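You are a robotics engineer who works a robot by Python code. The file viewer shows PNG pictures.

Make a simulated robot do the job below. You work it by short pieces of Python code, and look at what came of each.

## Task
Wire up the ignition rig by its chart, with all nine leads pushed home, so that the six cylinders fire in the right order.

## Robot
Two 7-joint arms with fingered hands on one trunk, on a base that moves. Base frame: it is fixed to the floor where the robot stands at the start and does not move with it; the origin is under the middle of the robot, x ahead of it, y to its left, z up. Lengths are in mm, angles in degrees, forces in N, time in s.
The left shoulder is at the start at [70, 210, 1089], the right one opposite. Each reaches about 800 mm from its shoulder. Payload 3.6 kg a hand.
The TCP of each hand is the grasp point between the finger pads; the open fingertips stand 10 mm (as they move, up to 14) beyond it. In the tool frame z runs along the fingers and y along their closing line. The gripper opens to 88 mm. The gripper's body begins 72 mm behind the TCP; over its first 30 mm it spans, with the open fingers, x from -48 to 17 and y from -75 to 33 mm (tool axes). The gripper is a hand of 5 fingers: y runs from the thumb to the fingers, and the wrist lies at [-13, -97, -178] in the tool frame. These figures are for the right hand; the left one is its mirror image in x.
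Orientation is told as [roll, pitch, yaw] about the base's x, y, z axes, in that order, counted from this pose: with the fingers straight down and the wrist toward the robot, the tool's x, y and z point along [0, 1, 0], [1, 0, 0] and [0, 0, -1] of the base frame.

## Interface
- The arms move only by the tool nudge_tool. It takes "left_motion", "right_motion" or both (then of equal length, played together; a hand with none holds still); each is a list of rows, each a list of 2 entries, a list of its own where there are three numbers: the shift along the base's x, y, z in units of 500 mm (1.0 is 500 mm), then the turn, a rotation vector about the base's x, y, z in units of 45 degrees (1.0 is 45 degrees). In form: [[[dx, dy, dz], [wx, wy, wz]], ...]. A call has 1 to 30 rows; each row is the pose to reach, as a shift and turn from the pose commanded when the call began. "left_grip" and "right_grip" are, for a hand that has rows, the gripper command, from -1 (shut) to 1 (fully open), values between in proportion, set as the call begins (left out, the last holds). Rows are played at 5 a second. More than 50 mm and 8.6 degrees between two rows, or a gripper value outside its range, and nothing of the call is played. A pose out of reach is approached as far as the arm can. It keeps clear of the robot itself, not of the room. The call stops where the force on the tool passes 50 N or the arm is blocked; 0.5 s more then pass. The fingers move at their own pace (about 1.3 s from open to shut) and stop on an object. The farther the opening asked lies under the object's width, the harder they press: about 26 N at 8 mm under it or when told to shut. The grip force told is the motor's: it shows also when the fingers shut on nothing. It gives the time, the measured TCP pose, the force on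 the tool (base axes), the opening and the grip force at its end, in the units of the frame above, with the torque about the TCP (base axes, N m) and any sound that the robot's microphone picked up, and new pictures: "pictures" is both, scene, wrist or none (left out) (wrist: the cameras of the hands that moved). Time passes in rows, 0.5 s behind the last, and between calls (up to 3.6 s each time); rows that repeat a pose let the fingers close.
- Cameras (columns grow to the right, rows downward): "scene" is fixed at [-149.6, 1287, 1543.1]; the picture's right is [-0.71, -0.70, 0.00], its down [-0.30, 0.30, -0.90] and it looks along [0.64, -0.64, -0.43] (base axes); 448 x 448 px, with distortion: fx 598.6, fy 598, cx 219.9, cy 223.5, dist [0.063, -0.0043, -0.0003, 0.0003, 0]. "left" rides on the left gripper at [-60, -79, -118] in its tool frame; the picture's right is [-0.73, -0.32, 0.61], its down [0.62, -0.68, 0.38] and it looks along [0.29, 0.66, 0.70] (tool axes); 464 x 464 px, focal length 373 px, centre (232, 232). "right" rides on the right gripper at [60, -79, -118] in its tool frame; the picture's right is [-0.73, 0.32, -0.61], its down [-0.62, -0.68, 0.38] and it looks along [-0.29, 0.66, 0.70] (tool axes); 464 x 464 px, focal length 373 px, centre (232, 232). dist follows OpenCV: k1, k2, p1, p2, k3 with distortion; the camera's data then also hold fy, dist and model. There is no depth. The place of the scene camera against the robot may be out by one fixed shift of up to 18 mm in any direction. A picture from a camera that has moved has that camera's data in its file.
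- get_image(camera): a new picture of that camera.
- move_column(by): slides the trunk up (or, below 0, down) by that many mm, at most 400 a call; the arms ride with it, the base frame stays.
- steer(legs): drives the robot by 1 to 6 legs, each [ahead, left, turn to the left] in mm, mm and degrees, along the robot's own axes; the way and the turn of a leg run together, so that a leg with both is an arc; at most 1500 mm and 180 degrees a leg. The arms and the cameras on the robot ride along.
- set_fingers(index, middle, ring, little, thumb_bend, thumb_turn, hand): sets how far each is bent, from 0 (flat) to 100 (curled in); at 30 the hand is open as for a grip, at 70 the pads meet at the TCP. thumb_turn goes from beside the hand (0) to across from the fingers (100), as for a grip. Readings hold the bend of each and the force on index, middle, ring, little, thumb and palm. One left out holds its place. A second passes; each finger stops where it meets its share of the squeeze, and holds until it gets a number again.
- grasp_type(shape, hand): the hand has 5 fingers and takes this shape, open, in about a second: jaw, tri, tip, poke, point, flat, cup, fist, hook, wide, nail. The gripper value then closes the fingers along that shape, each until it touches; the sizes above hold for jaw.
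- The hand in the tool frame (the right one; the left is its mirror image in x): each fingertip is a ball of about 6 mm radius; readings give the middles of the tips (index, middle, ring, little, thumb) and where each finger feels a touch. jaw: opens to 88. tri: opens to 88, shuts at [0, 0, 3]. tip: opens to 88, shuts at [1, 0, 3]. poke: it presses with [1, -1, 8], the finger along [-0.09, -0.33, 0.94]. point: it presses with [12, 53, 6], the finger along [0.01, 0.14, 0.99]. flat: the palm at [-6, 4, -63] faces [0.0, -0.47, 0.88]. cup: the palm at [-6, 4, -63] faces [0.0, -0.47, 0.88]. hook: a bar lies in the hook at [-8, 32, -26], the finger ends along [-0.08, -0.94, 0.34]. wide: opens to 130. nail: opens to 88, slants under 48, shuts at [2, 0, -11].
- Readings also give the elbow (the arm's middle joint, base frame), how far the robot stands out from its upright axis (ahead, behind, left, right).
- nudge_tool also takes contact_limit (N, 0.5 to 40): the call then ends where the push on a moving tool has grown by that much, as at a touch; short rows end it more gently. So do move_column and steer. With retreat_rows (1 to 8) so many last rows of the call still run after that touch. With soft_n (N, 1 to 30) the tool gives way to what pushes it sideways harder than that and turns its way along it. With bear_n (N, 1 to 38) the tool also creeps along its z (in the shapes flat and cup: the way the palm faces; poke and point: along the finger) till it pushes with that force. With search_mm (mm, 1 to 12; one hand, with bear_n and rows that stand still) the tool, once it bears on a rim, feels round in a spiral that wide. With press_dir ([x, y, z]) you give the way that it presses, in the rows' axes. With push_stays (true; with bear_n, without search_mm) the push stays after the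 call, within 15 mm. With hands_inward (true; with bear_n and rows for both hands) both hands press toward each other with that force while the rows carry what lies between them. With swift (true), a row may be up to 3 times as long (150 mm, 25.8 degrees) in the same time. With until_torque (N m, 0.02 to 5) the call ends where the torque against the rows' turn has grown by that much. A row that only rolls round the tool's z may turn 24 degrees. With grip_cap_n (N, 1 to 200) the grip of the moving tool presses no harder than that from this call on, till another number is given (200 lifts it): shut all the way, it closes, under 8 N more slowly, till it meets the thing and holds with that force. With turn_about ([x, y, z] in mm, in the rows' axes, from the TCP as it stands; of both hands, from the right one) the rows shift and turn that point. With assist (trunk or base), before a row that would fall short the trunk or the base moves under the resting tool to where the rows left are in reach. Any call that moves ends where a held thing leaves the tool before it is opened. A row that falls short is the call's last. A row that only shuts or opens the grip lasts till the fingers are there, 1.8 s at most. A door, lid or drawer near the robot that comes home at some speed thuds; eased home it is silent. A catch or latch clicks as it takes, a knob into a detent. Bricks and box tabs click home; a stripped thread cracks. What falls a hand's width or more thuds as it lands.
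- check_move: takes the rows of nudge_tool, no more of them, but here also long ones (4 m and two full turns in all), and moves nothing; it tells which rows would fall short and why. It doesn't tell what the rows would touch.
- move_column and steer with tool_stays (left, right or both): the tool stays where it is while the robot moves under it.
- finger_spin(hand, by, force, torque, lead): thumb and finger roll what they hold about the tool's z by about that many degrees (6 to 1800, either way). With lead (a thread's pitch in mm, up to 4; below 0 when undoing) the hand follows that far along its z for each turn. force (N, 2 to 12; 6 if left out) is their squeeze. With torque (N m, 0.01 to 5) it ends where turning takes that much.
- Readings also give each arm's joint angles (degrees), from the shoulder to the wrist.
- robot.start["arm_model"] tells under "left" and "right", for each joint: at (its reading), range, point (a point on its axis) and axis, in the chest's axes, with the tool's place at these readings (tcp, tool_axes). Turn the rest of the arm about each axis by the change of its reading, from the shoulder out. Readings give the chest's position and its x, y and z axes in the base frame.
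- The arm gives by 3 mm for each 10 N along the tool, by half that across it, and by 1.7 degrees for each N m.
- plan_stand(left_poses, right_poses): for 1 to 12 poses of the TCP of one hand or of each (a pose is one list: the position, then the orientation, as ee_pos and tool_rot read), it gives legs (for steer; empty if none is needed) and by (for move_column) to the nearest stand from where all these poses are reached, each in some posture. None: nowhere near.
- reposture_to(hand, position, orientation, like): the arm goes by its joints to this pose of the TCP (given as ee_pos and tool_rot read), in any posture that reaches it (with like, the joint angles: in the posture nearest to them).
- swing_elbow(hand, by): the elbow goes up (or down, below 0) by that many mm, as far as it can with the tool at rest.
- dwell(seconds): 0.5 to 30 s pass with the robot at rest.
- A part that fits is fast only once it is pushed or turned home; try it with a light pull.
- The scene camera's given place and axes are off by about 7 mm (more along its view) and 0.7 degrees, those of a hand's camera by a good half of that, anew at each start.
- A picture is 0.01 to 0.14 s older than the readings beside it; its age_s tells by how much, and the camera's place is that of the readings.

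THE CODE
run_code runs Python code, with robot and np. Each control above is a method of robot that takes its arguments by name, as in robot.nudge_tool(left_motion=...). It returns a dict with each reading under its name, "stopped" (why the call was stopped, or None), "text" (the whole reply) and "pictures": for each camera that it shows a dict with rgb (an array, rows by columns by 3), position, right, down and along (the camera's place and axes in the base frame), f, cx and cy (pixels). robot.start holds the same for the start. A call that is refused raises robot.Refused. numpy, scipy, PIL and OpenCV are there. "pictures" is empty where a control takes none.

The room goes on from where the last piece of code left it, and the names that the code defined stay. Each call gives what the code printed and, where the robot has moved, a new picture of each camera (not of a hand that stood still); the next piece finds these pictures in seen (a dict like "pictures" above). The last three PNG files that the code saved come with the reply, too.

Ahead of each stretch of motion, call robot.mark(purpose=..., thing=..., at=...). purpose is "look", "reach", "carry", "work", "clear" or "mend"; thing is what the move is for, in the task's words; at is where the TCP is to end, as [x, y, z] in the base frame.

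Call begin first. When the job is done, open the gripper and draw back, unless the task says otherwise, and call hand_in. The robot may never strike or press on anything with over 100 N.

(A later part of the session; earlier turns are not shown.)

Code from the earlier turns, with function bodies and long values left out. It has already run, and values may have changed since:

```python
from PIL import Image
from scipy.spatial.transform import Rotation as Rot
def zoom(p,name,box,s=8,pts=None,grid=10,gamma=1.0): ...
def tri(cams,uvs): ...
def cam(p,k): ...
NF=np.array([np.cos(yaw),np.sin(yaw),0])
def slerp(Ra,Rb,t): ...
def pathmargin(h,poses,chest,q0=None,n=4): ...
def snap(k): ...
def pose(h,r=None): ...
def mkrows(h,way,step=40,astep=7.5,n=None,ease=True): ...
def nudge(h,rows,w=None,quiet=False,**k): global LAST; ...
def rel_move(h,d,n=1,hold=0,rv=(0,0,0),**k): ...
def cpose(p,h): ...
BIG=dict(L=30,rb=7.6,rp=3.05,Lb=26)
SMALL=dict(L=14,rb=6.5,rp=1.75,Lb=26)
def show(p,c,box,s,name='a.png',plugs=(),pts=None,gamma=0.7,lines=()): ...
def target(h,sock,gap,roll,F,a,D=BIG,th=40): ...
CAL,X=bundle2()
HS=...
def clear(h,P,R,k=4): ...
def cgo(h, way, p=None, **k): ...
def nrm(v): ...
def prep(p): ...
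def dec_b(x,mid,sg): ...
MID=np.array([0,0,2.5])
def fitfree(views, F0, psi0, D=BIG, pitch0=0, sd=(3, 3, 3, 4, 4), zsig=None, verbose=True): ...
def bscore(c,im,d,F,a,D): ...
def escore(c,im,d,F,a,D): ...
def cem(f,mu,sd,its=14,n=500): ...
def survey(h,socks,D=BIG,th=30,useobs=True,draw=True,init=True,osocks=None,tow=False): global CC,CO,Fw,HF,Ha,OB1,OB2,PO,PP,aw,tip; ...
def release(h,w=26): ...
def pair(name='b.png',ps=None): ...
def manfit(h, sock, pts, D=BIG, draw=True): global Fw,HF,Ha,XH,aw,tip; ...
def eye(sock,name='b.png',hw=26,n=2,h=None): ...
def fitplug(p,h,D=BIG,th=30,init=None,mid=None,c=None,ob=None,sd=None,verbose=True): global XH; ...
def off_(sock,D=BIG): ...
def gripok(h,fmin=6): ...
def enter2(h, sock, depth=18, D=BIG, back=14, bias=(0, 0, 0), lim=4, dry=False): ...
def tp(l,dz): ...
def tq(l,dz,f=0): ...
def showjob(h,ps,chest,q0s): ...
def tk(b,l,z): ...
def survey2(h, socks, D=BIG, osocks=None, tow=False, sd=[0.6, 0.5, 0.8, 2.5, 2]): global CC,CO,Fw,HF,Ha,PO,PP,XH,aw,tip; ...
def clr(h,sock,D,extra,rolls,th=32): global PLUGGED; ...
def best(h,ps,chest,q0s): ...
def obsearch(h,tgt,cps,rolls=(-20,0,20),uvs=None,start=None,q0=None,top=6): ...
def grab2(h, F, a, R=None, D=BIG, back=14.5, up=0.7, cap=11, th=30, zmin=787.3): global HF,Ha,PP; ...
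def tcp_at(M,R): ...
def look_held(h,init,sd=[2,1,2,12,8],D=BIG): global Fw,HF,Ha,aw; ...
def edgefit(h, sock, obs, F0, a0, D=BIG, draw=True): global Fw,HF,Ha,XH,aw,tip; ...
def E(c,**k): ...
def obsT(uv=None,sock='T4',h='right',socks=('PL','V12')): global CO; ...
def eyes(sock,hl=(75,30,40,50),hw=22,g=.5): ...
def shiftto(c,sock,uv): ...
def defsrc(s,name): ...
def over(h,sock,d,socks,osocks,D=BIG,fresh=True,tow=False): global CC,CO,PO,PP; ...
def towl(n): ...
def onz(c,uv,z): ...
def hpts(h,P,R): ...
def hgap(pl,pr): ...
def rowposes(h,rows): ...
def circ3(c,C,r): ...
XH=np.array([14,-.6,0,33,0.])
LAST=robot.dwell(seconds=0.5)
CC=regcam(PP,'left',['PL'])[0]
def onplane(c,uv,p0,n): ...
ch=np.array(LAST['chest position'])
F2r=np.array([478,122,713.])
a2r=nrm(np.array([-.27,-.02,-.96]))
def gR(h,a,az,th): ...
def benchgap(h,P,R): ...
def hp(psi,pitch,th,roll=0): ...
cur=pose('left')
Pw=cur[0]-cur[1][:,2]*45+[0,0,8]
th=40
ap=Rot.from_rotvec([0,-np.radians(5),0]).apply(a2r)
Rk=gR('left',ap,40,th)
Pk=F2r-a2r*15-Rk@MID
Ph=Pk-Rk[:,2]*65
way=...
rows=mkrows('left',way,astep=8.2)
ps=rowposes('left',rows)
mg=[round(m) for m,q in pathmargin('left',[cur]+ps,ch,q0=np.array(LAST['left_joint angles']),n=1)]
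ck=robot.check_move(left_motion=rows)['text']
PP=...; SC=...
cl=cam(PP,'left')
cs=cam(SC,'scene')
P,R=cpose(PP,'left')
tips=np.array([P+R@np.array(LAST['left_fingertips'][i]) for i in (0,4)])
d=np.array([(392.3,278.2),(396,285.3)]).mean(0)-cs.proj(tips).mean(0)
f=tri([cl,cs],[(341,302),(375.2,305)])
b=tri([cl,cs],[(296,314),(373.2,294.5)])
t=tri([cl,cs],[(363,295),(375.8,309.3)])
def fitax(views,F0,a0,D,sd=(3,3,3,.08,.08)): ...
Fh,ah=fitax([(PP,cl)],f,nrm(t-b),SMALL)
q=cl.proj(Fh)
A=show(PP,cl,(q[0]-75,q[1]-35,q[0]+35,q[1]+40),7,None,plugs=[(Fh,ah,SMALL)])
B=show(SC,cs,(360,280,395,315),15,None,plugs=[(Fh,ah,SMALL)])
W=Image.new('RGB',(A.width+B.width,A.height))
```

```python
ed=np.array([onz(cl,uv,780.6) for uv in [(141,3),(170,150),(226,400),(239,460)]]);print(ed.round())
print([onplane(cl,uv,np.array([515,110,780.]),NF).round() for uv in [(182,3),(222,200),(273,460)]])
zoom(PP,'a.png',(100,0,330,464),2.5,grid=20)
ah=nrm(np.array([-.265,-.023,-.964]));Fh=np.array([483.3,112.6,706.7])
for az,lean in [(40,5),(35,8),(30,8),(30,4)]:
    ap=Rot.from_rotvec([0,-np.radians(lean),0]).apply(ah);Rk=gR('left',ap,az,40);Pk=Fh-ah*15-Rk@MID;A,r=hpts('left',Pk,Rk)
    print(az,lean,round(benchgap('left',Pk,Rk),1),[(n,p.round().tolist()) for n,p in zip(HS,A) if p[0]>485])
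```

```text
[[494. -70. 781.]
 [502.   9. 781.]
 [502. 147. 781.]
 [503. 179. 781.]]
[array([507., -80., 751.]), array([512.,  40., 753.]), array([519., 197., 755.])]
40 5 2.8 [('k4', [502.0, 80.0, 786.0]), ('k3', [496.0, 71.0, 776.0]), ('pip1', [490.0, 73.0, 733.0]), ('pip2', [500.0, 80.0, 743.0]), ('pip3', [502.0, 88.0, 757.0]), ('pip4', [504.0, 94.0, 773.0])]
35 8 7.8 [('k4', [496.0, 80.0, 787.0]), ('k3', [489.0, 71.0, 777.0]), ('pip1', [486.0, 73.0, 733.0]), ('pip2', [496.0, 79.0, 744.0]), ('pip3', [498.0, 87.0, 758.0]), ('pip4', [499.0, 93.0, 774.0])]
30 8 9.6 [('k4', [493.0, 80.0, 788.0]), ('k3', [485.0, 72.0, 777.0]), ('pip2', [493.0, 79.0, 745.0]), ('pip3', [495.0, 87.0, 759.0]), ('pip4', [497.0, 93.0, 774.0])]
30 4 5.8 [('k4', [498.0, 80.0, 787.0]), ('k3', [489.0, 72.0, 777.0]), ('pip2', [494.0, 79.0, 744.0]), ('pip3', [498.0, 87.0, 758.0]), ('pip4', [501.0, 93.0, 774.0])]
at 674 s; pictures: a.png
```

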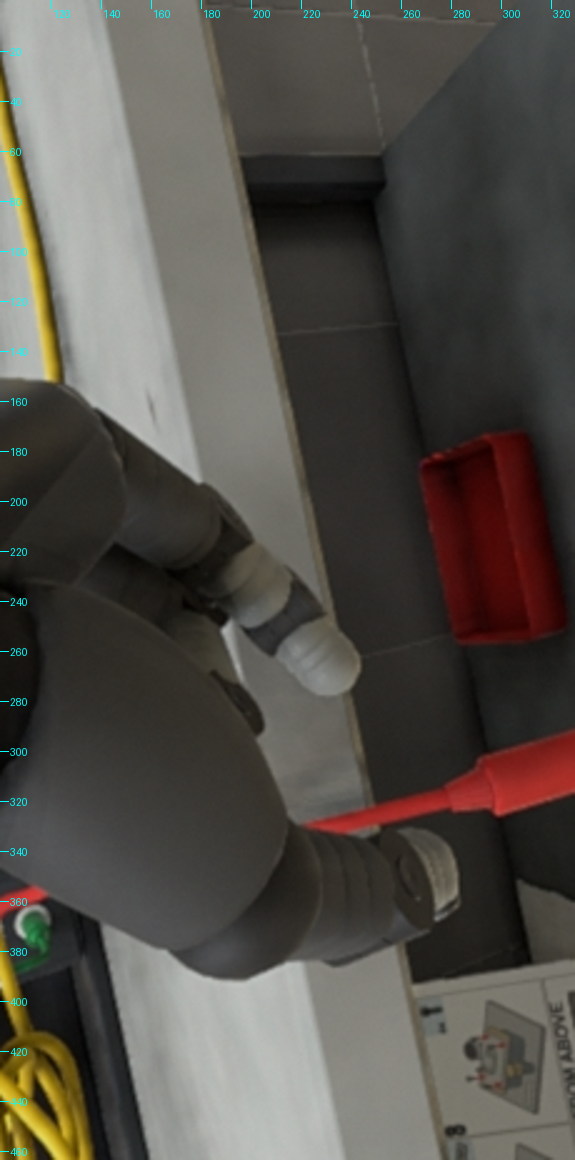

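```python
ap=Rot.from_rotvec([0,-np.radians(8),0]).apply(ah);Rk=gR('left',ap,27,37);Pk=Fh-ah*15-Rk@(MID+[0,-.5,0]);A,r=hpts('left',Pk,Rk);print((A[:,0]+r)[:-1].max())
print(pathmargin('left',[pose('left'),(Pk,Rk)],np.array(LAST['chest position']),q0=np.array(LAST['left_joint angles'])))
cgo('left',[(Pk-Rk[:,2]*22+[-4,0,0],Rk),(Pk,Rk)],p=PP,step=16,contact_limit=3)
def hang(F,a,ti=None):
    global PP,SC,cl,cs
    PP=snap('left');SC=snap('scene');cl=cam(PP,'left');cs=cam(SC,'scene')
    F,a=fitax([(PP,cl)],F,a,SMALL,sd=(1.5,1.5,1.5,.05,.05));P,R=cpose(PP,'left');print('body centre in tool',(R.T@(F-a*15-P)).round(1),'axis',(R.T@a).round(2))
    tips=[P+R@np.array(LAST['left_fingertips'][i]) for i in (0,4)]
    q=cl.proj(F);A=show(PP,cl,(q[0]-95,q[1]-55,q[0]+45,q[1]+75),5,None,plugs=[(F,a,SMALL)],lines=[circ3(cl,t,6) for t in tips]);B=show(SC,cs,(358,280,393,315),18,None,plugs=[(F,a,SMALL)],lines=[circ3(cs,t,6) for t in tips])
    W=Image.new('RGB',(A.width+B.width,A.height));W.paste(A,(0,0));W.paste(B,(A.width,0));W.save('a.png');zoom(SC,'b.png',(358,280,393,315),18,gamma=.7);return F,a
F_,a_=hang(Fh,ah);P,R=cpose(PP,'left');print('by the first measure',(R.T@(Fh-ah*15-P)).round(1))
```

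```text
501.9703164001185
[(np.float64(20.338866234713002), array([ -46.,    9.,   40.,  120.,   67.,  -49., -109.])), (np.float64(27.710391434156186), array([ -35.,   15.,   38.,   96.,   89.,  -53., -142.]))]
stop: None | t 677.7 pos [486.8, 109.5, 723.7] rot [46.1, 2.3, -63.0] F [0.3, -0.2, -0.3] T [-0.01, -0.01, 0.02] w 30.3 gf 0.1
  J [-42.6, 24.9, 29.5, 96.7, 99.9, -40.3, -142.8] tips [-0.3, 20.1, 2.3] [-0.5, -22.3, 3.5] ff [0.0, 0.1, 0.0, 0.0, 0.1, 0.0]
  > left joints allow a turn about the tool's z of: [130.0, -90.0]
fit [483.  112.6 708.9] [-0.251 -0.052 -0.967] 128.2
body centre in tool [-0.  -1.2  1.4] axis [-0.87 -0.03  0.49]
by the first measure [-1.4 -0.5  3.1]
at 678 s; pictures: scene, left, a.png, b.png
```

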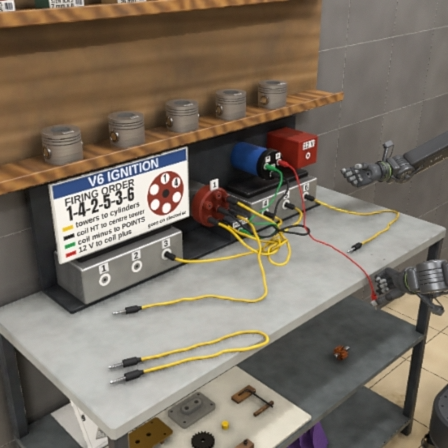

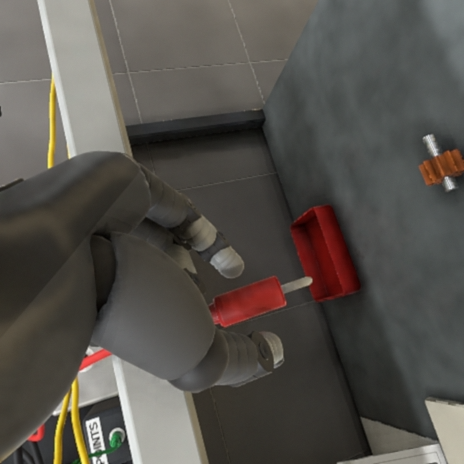

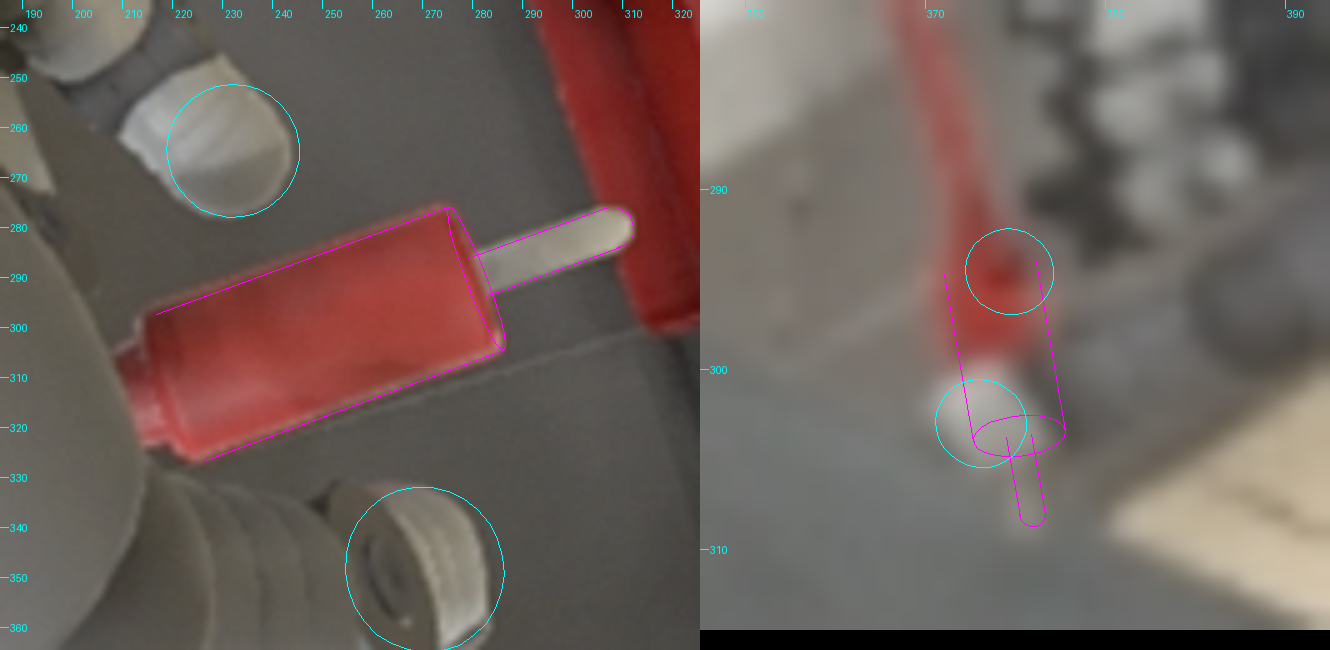

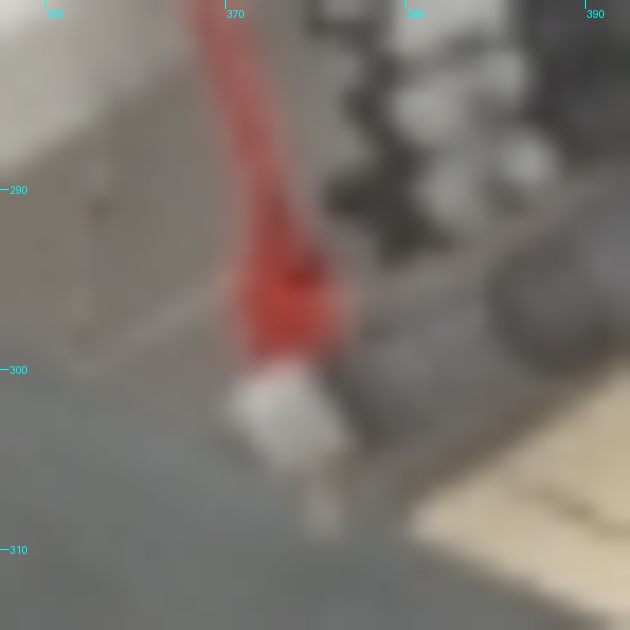

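```python
rel_move('left',R@np.array([0.1,0,-.2]),n=1,hold=5,w=0,grip_cap_n=11)
PP=snap('left');HF,Ha=fitplug(PP,'left',SMALL,th=30,init=[15,-.6,0,30,-2],sd=[1.5,.8,1.5,4,4]);P,R=cpose(PP,'left');cl=cam(PP,'left');q=cl.proj(P+R@HF);show(PP,cl,(q[0]-85,q[1]-70,q[0]+85,q[1]+70),5,'a.png',plugs=[(P+R@HF,R@Ha,SMALL)])
```

```text
stop: None | t 680.1 pos [486.7, 109.7, 723.3] rot [46.1, 2.3, -63.0] F [0.4, 0.2, 0.0] T [0.02, 0.0, -0.01] w 9.8 gf 10.4
  J [-42.6, 24.9, 29.5, 96.6, 99.9, -40.3, -142.9] tips [-0.8, 10.5, 2.8] [0.2, -7.5, 1.3] ff [9.1, 0.0, 0.0, 0.0, 9.2, 0.1]
  > left_touch: [[-0.4, 8.0, 3.4], -, -, -, [0.4, -3.8, 1.9]]
  > left joints allow a turn about the tool's z of: [130.0, -90.0]
plug fit [behind,dy,dn,tilt,yaw] [14.   0.4 -3.3 28.9 -1.7] score [113.4]
at 680 s; pictures: scene, left, a.png
```

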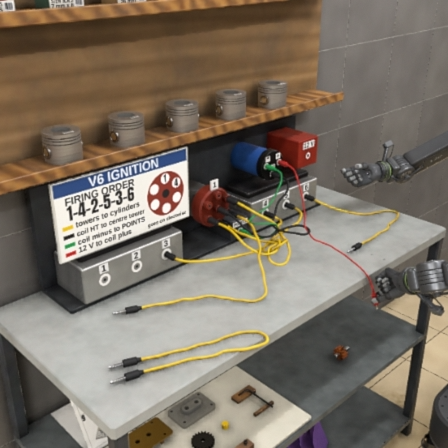

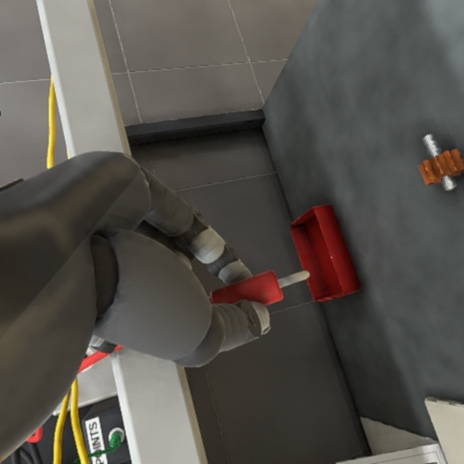

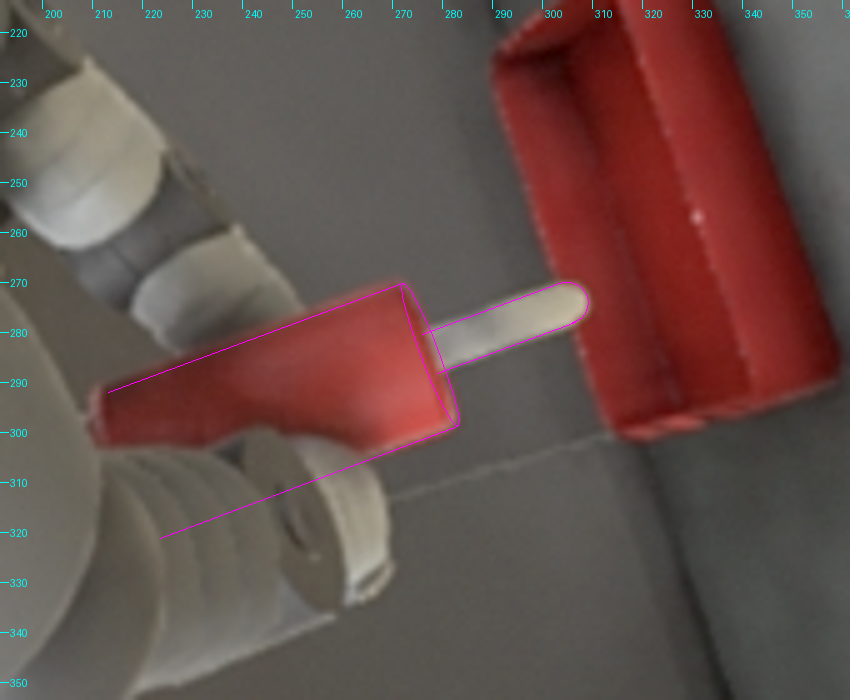

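```python
th=30;F_,a_=dec_b(np.array([[14.5,1.5,0,28,-2]]),MID,-1);Pt,Rt=target('left','V12',14,52,F_[0],a_[0],SMALL,28)
cur=pose('left');ch=np.array(LAST['chest position']);qn=np.array(LAST['left_joint angles'])
way=[(cur[0]+[-12,-3,45],slerp(cur[1],hp(-115,-45,th),.2)),(np.array([495,90,840.]),hp(-115,-45,th)),(np.array([600,20,890.]),hp(-75,-12,th,12)),(np.array([725,-55,945.]),hp(-30,0,th,42)),(Pt,Rt)]
rows=mkrows('left',way,astep=8.2);ps=rowposes('left',rows);o=pathmargin('left',[cur]+ps+[(Pt+NF*30,Rt)],ch,q0=qn,n=1);mg=[round(m) for m,q in o];print(len(rows),mg,o[-1][1])
print([round(hgap(p,pose('right'))) for p in ps]);print([round(benchgap('left',*p)) for p in ps[:10]]);print(clear('left',Pt+NF*30,Rt))
ck=robot.check_move(left_motion=rows)['text'];print(ck[:700])
```

```text
62 [29, 28, 26, 25, 23, 21, 19, 18, 17, 17, 18, 19, 21, 22, 24, 25, 27, 26, 23, 21, 19, 18, 19, 20, 20, 20, 21, 21, 21, 22, 22, 23, 24, 25, 26, 28, 29, 31, 32, 34, 35, 35, 35, 36, 36, 37, 38, 39, 40, 39, 37, 34, 25, 16, 7, 0, -1, -1, -1, -1, -1, -1, -1, -1] [ 116.   43. -147.   97.   68.  -26. -172.]
[344, 335, 326, 317, 308, 296, 285, 273, 258, 243, 228, 214, 200, 187, 170, 155, 139, 124, 107, 86, 61, 57, 55, 54, 53, 52, 52, 51, 51, 50, 50, 50, 50, 50, 49, 49, 47, 42, 38, 35, 32, 29, 28, 27, 27, 29, 30, 30, 31, 33, 35, 37, 39, 42, 45, 49, 53, 59, 60, 61, 62, 62]
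[18, 26, 29, 33, 40, 46, 54, 60, 67, 74]
[(11, 'pip1', 'v12'), (19, 'th2', 'v12'), (25, 'pip2', 'v12'), (27, 'th1', 'v12')]
Traceback (most recent call last):
  File "code331", line 6, in <module>
    ck=robot.check_move(left_motion=rows)['text'];print(ck[:700])
       ~~~~~~~~~~~~~~~~^^^^^^^^^^^^^^^^^^
Refused: the rows must be a list of 1 to 30 entries
at 680 s; pictures: none, as the robot has not moved
```

```python
rows=mkrows('left',way[:3],astep=8.2);ps=rowposes('left',rows);o=pathmargin('left',[cur]+ps+way[3:]+[(Pt+NF*30,Rt)],ch,q0=qn,n=2);mg=[round(m) for m,q in o];print(len(rows),mg,o[-1][1])
print(np.degrees(Rot.from_matrix(way[2][1]@cur[1].T).magnitude()),[round(hgap(p,pose('right'))) for p in ps+way[3:]])
ck=robot.check_move(left_motion=rows)['text'];print(ck[:100])
if ck.startswith('every') and min(mg[:len(rows)])>8:
    robot.mark(purpose='carry',thing='second red plug to the 12 V socket',at=Pt.round().tolist())
    nudge('left',rows)
    PP=snap('left');PO=snap('right');pair('b.png');HF,Ha=fitplug(PP,'left',SMALL,th=30,init=XH,sd=[1.5,.8,1.5,6,5]);P,R=cpose(PP,'left');cl=cam(PP,'left');q=cl.proj(P+R@HF);show(PP,cl,(q[0]-85,q[1]-70,q[0]+85,q[1]+70),5,'a.png',plugs=[(P+R@HF,R@Ha,SMALL)])
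```

```text
15 [29, 28, 26, 25, 24, 22, 20, 18, 17, 17, 17, 18, 18, 20, 22, 23, 15, 17, 19] [ 81.  52. -87.  79.  86. -62. 136.]
105.72423343831122 [344, 336, 328, 319, 311, 300, 290, 280, 268, 256, 243, 230, 216, 201, 192, 63, 62]
every row is in reach
left fingertips at the last pose, as now bent (base frame): [[610.0, 23.0, 884
stop: None | t 683.6 pos [599.8, 23.0, 889.5] rot [-17.6, 11.8, 17.7] F [0.5, 0.1, -1.2] T [0.01, 0.0, 0.0] w 10.2 gf 10.7
  J [-22.1, 55.9, 17.7, 121.3, 56.1, -69.7, 42.1] tips [-0.8, 10.5, 2.8] [-0.9, -8.4, 2.7] ff [9.6, 0.0, 0.0, 0.1, 9.6, 0.0]
  > left_touch: [[-1.3, 9.0, 2.5], -, -, -, [-0.9, -3.4, 2.1]]
  > left joints allow a turn about the tool's z of: [100.0, -30.0]
plug fit [behind,dy,dn,tilt,yaw] [14.2  1.1 -3.7 26.  -3. ] score [114.8]
at 684 s; pictures: scene, left, b.png, a.png
```

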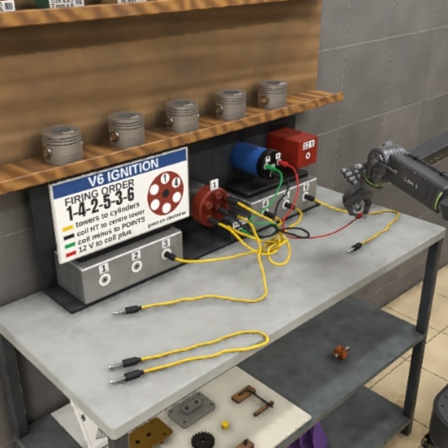

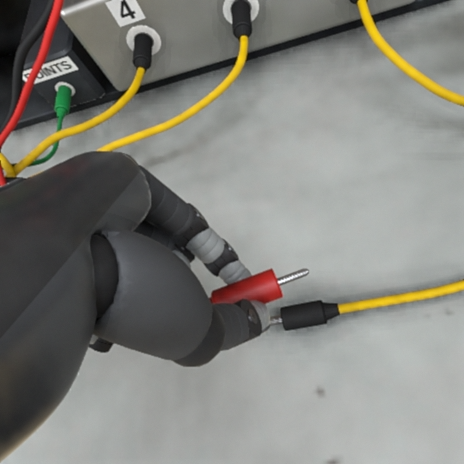

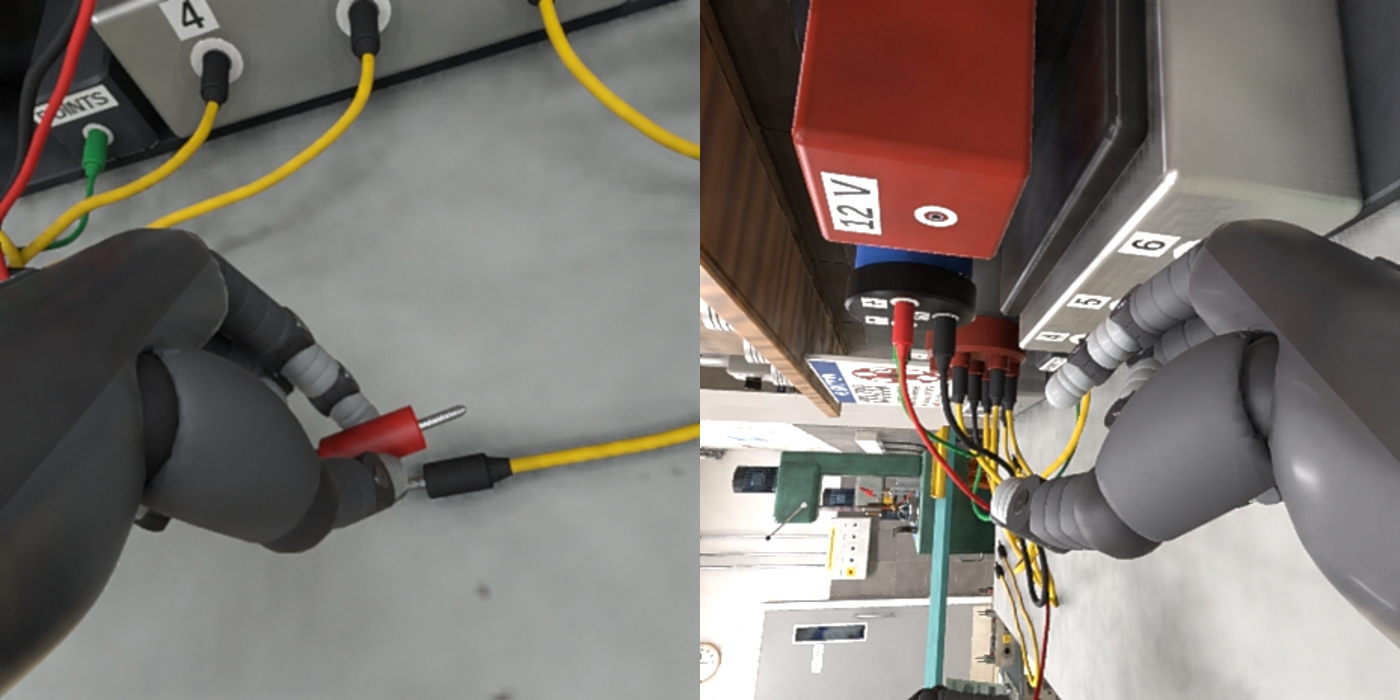

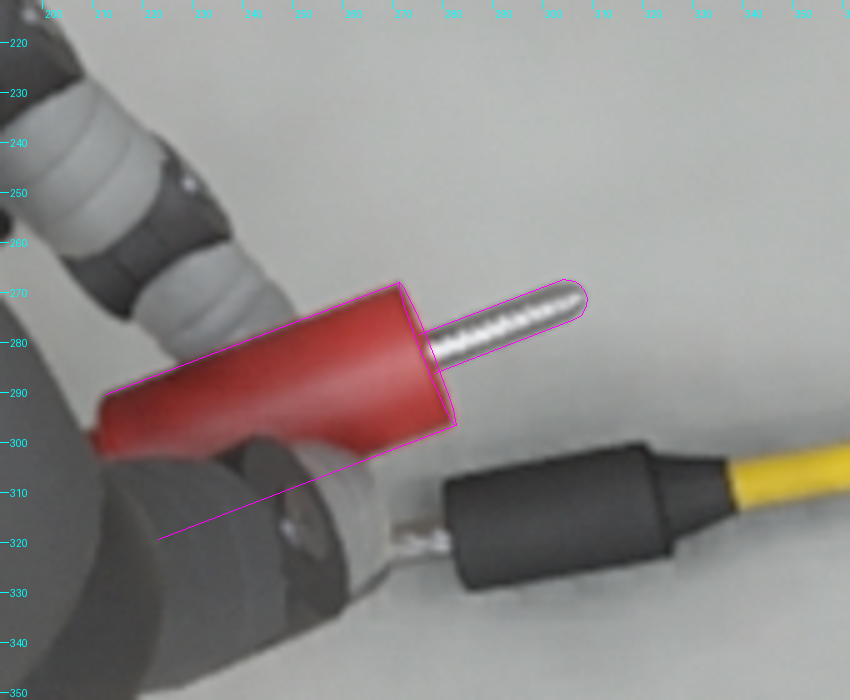

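```python
f=onz(cl,(283,318.5),788.2);b=onz(cl,(322,311),788.2);FF,aF=fitfree([(PP,cl)],f,np.degrees(np.arctan2(*(f-b)[1::-1])),BIG,0,(2,2,.5,3,1),zsig=.3)
F_,a_=dec_b(np.array([[14.5,2.5,-.5,27,-3]]),MID,-1);Pt,Rt=target('left','V12',14,55,F_[0],a_[0],SMALL,27)
way=[(np.array([715,-50,940.]),hp(-35,-2,th,42)),(Pt,Rt)];cur=pose('left')
rows=mkrows('left',way,astep=8.2);ps=rowposes('left',rows);o=pathmargin('left',[cur]+ps+[(Pt+NF*30,Rt)],np.array(LAST['chest position']),q0=np.array(LAST['left_joint angles']),n=1);mg=[round(m) for m,q in o];print(len(rows),mg,o[-1][1],[round(hgap(p,pose('right'))) for p in ps])
ck=robot.check_move(left_motion=rows)['text'];print(ck[:600])
if ck.startswith('every'):
    nudge('left',rows)
    survey('left',['V12'],SMALL,th=27,osocks=['V12']);pair('b.png');eye('V12','c.png',hw=45)
```

```text
plug at [611.3  22.6 788.2  90.5  -0.1] score 104.2
12 [23, 24, 26, 23, 20, 18, 18, 19, 19, 19, 20, 20, 20, 20] [ 81.  52. -87.  77.  91. -61. 133.] [187, 167, 147, 127, 107, 88, 72, 59, 51, 50, 56, 62]
every row is in reach
left fingertips at the last pose, as now bent (base frame): [[815.0, -75.0, 961.0], [786.0, -48.0, 997.0], [771.0, -49.0, 999.0], [760.0, -51.0, 1000.0], [815.0, -85.0, 977.0]]
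stop: None | t 686.8 pos [812.2, -78.2, 969.9] rot [-23.0, 54.7, 92.7] F [-0.5, -0.4, 0.0] T [-0.01, 0.02, 0.0] w 9.6 gf 11.1
  J [63.3, 54.5, -61.8, 87.2, 77.8, -71.4, 137.2] tips [-0.8, 10.5, 2.8] [0.2, -8.3, 1.2] ff [10.4, 0.1, 0.0, 0.0, 9.9, 0.1]
  > left_touch: [[-0.7, 7.5, 2.6], -, -, -, [-1.1, -3.9, 1.5]]
  > left joints allow a turn about the tool's z of: [180.0, -50.0]
left V12 [3.4 5.4] 2.03; cam shift [-0.3  2.2 -1.1] [0.04 0.01 0.01] res 0.1
right joint shift [ 1.4  -3.35] {'V12': np.float64(2.37)}
plug fit [behind,dy,dn,tilt,yaw] [14.   0.8 -2.9 32.9 -4.4] score [105.9]
tip rel socket: in -14.2 left -0.6 up 0.1 | axis yaw -5.5 pitch -2.1
plug fit [behind,dy,dn,tilt,yaw] [14.3  1.7 -1.7 32.8 -4.7] score [203.2, 203.1, 203.1]
tip rel socket: in -14.0 left -1.2 up -1.1 | axis yaw -5.7 pitch -1.7
at 687 s; pictures: scene, left, a.png, b.png, c.png
```

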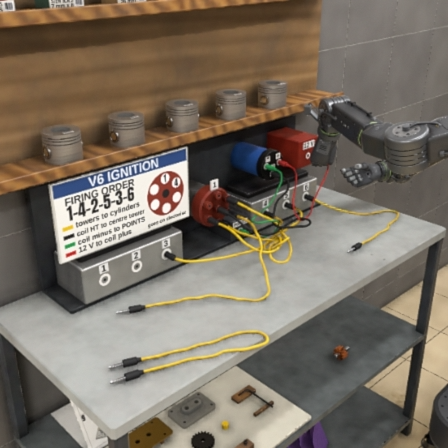

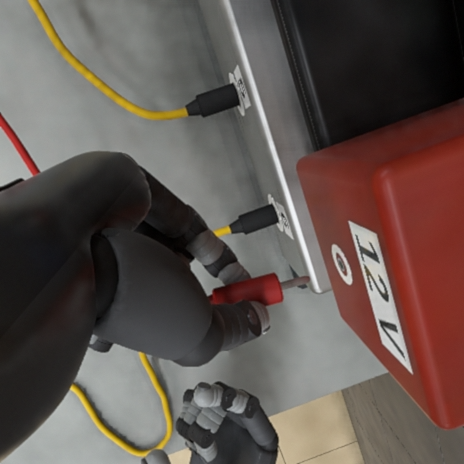

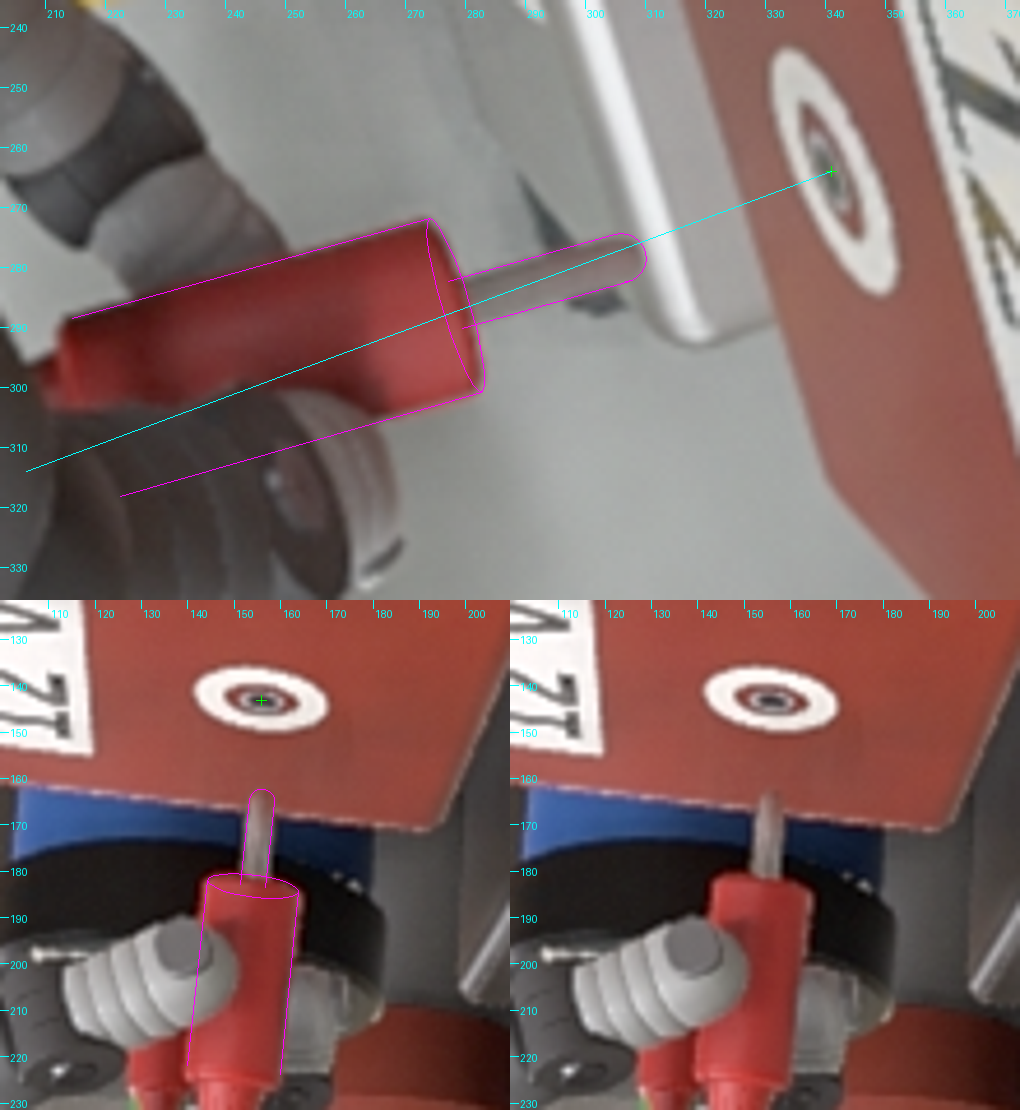

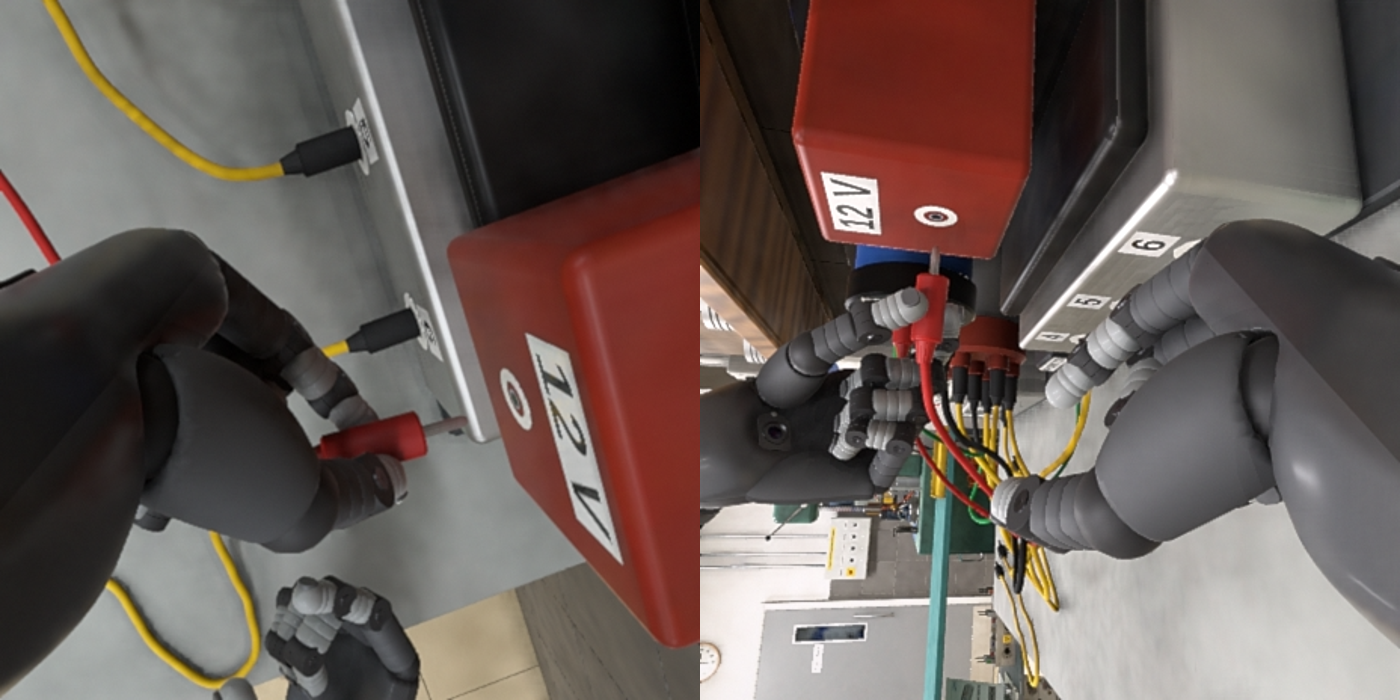

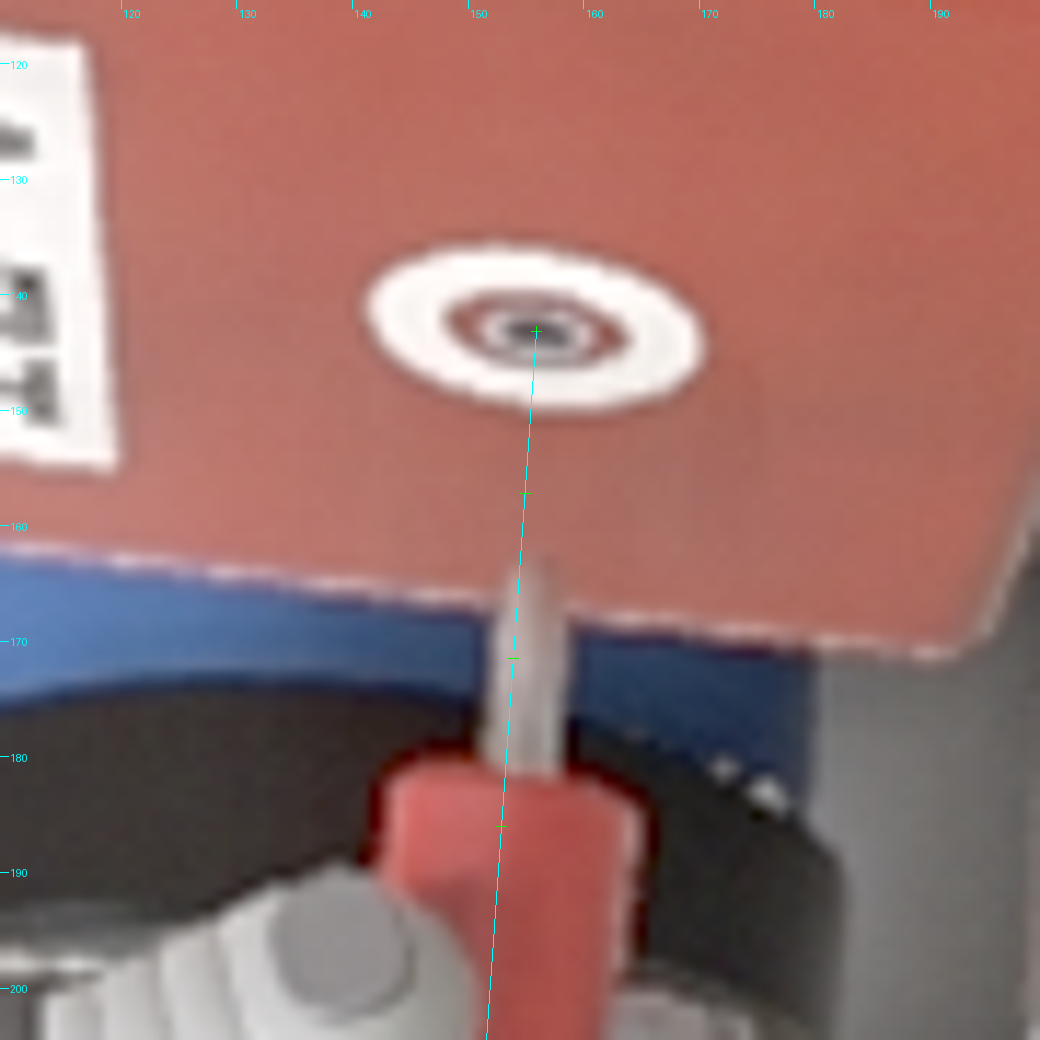

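```python
Pt,Rt=target('left','V12',2.5,57,HF,Ha,SMALL,33);Pt=Pt-(CC.pos-cam(PP,'left').pos)
print(np.degrees(Rot.from_matrix(Rt@pose('left')[1].T).as_rotvec()),pathmargin('left',[pose('left'),(Pt,Rt),(Pt+NF*22,Rt)],np.array(LAST['chest position']),q0=np.array(LAST['left_joint angles'])))
cgo('left',[(Pt,Rt)],p=PP,n=2)
survey2('left',['V12'],SMALL,osocks=['V12']);eye('V12','c.png',hw=32)
```

```text
[-1.8752681  -1.62458462  5.68267438] [(np.float64(16.59087671086344), array([ 74.,  57., -78.,  87.,  85., -64., 138.])), (np.float64(21.298607515894375), array([ 77.,  57., -83.,  87.,  84., -60., 145.])), (np.float64(21.132324311075664), array([ 77.,  53., -83.,  80.,  85., -60., 142.]))]
stop: None | t 691.4 pos [824.2, -82.0, 968.6] rot [-25.6, 56.8, 96.3] F [-0.7, 0.6, -0.4] T [-0.01, 0.0, -0.02] w 9.5 gf 11.0
  J [62.3, 53.8, -61.3, 87.6, 75.2, -68.7, 143.9] tips [-0.8, 10.5, 2.8] [0.2, -8.3, 1.2] ff [10.4, 0.0, 0.0, 0.1, 10.1, 0.1]
  > left_touch: [[-0.1, 8.1, 3.2], -, -, -, [-1.0, -3.3, 2.2]]
  > left joints allow a turn about the tool's z of: [190.0, -60.0]
left V12 [0.9 4.4] 2.02; cam shift [ 0.2  1.6 -0.7] [ 0.03 -0.    0.01] res 0.1
right joint shift [ 1.4 -3.3] {'V12': np.float64(2.22)}
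kept fit [14.4  1.6 -1.7 33.6 -7.2] 112.9
tip rel socket: in -2.8 left -2.1 up 0.6 | axis yaw -2.0 pitch 1.7
at 691 s; pictures: scene, left, a.png, c.png
```

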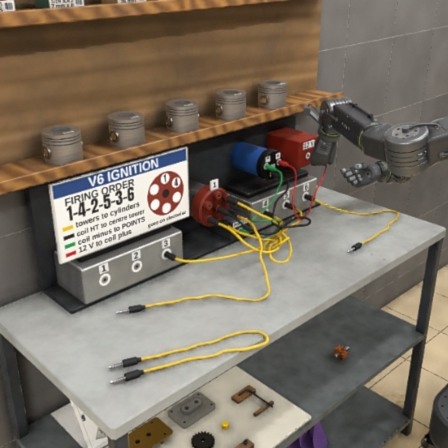

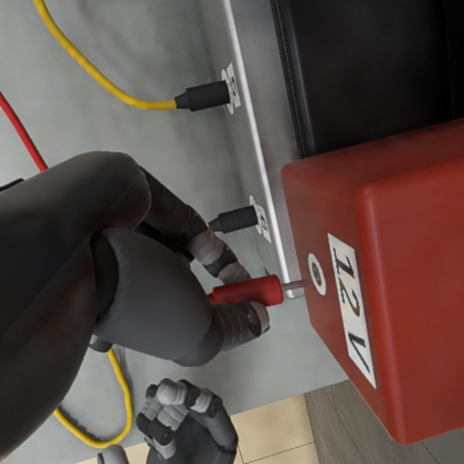

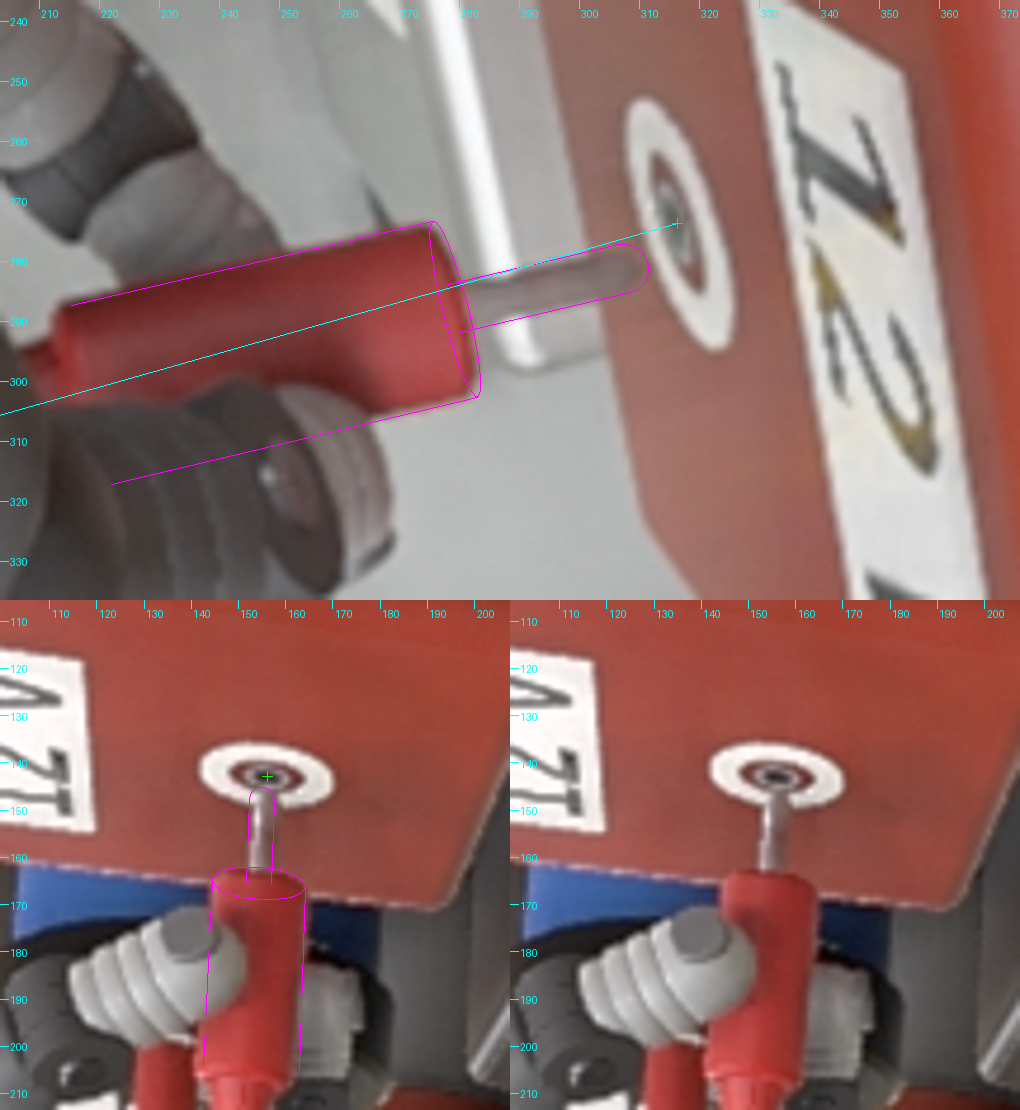

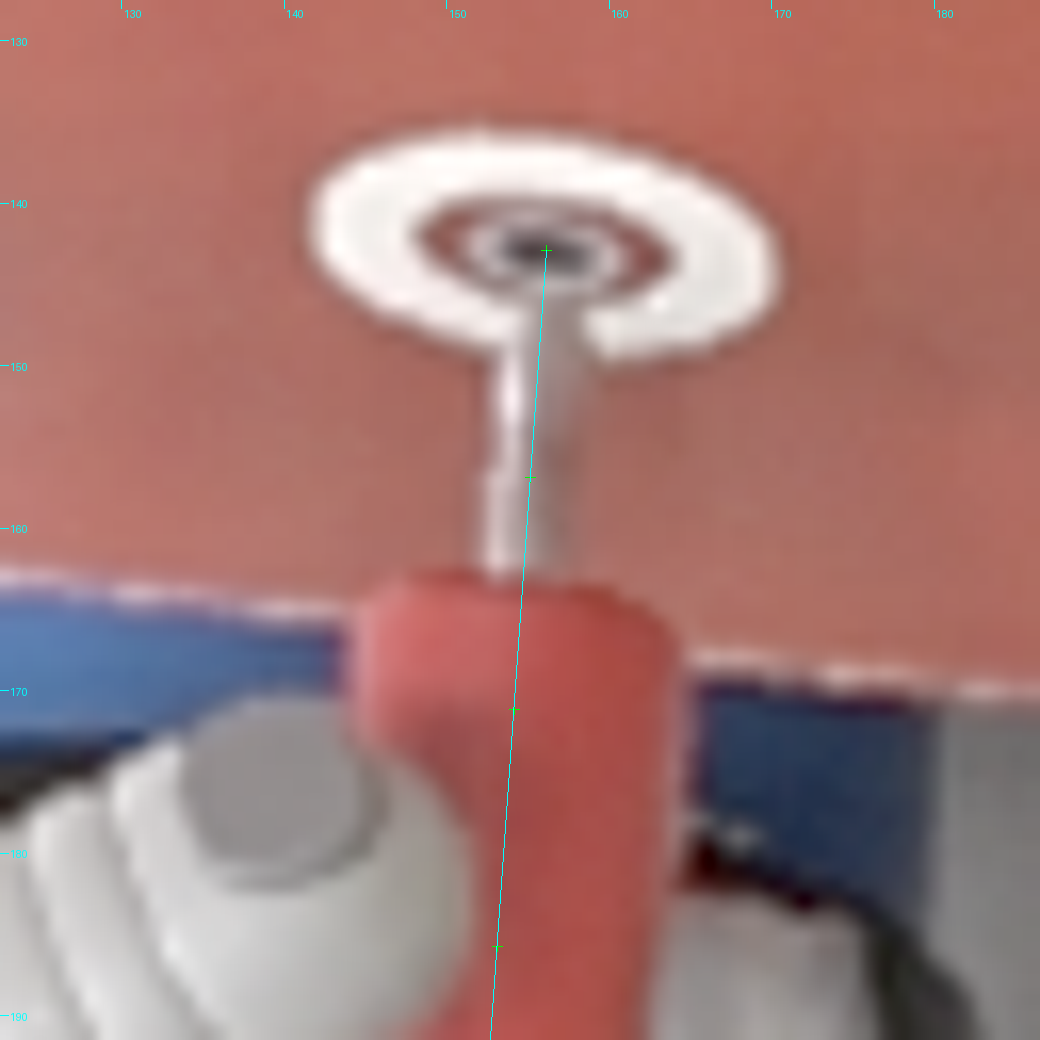

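```python
survey2('left',['V12'],SMALL,osocks=['V12']);manfit('left','V12',[(155.9,149.5),(155.0,162),(154.5,169),(153.3,185)],SMALL);Image.open('a.png').save('c.png')
if off_('V12',SMALL)<4.5:
    robot.mark(purpose='work',thing='red plug into the 12 V socket',at=(X['V12']-NF*20).round().tolist())
    enter2('left','V12',9,SMALL,back=14,lim=5)
    over('left','V12',7,['V12'],['V12'],D=SMALL)
```

```text
left V12 [0.6 4.3] 2.00; cam shift [ 0.3  1.6 -0.7] [ 0.03 -0.    0.01] res 0.1
right joint shift [ 1.3  -3.45] {'V12': np.float64(2.24)}
kept fit [14.4  1.6 -1.8 33.2 -8.6] 115.5
tip rel socket: in -2.7 left -2.0 up 1.5 | axis yaw -2.4 pitch 3.1
manual fit [13.9  1.7 -2.  37.2 -7.1] 114.5
tip rel socket: in -3.2 left -3.0 up -0.2 | axis yaw -4.9 pitch -0.3
stop: stopped in row 8 (left hand): the force on the tool changed by as much as was asked; the commanded pose now lies on the row's line, as far along as the tool got | t 697.6 pos [833.8, -81.4, 971.2] rot [-25.7, 56.8, 96.3] F [-0.5, 0.9, -1.8] T [0.03, -0.02, 0.02] w 9.6 gf 10.6
  J [63.0, 52.3, -61.1, 84.7, 75.2, -69.0, 142.5] tips [-0.8, 10.5, 2.8] [0.2, -8.3, 1.2] ff [11.0, 0.0, 0.0, 0.0, 9.8, 0.0]
  > left_touch: [[-0.4, 8.1, 3.1], -, -, -, [0.1, -4.1, 1.5]]
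  > left joints allow a turn about the tool's z of: [190.0, -60.0]
  > stopped in row 8 (left hand): the force on the tool changed by as much as was asked; the commanded pose now lies on the row's line, as far along as the tool got
left V12 [1.3 2.9] 1.60; cam shift [-0.1  1.1 -0.6] [0.02 0.   0.  ] res 0.1
right joint shift [ 1.45 -3.15] {'V12': np.float64(2.12)}
at 698 s; pictures: scene, left, a.png, b.png, c.png
```

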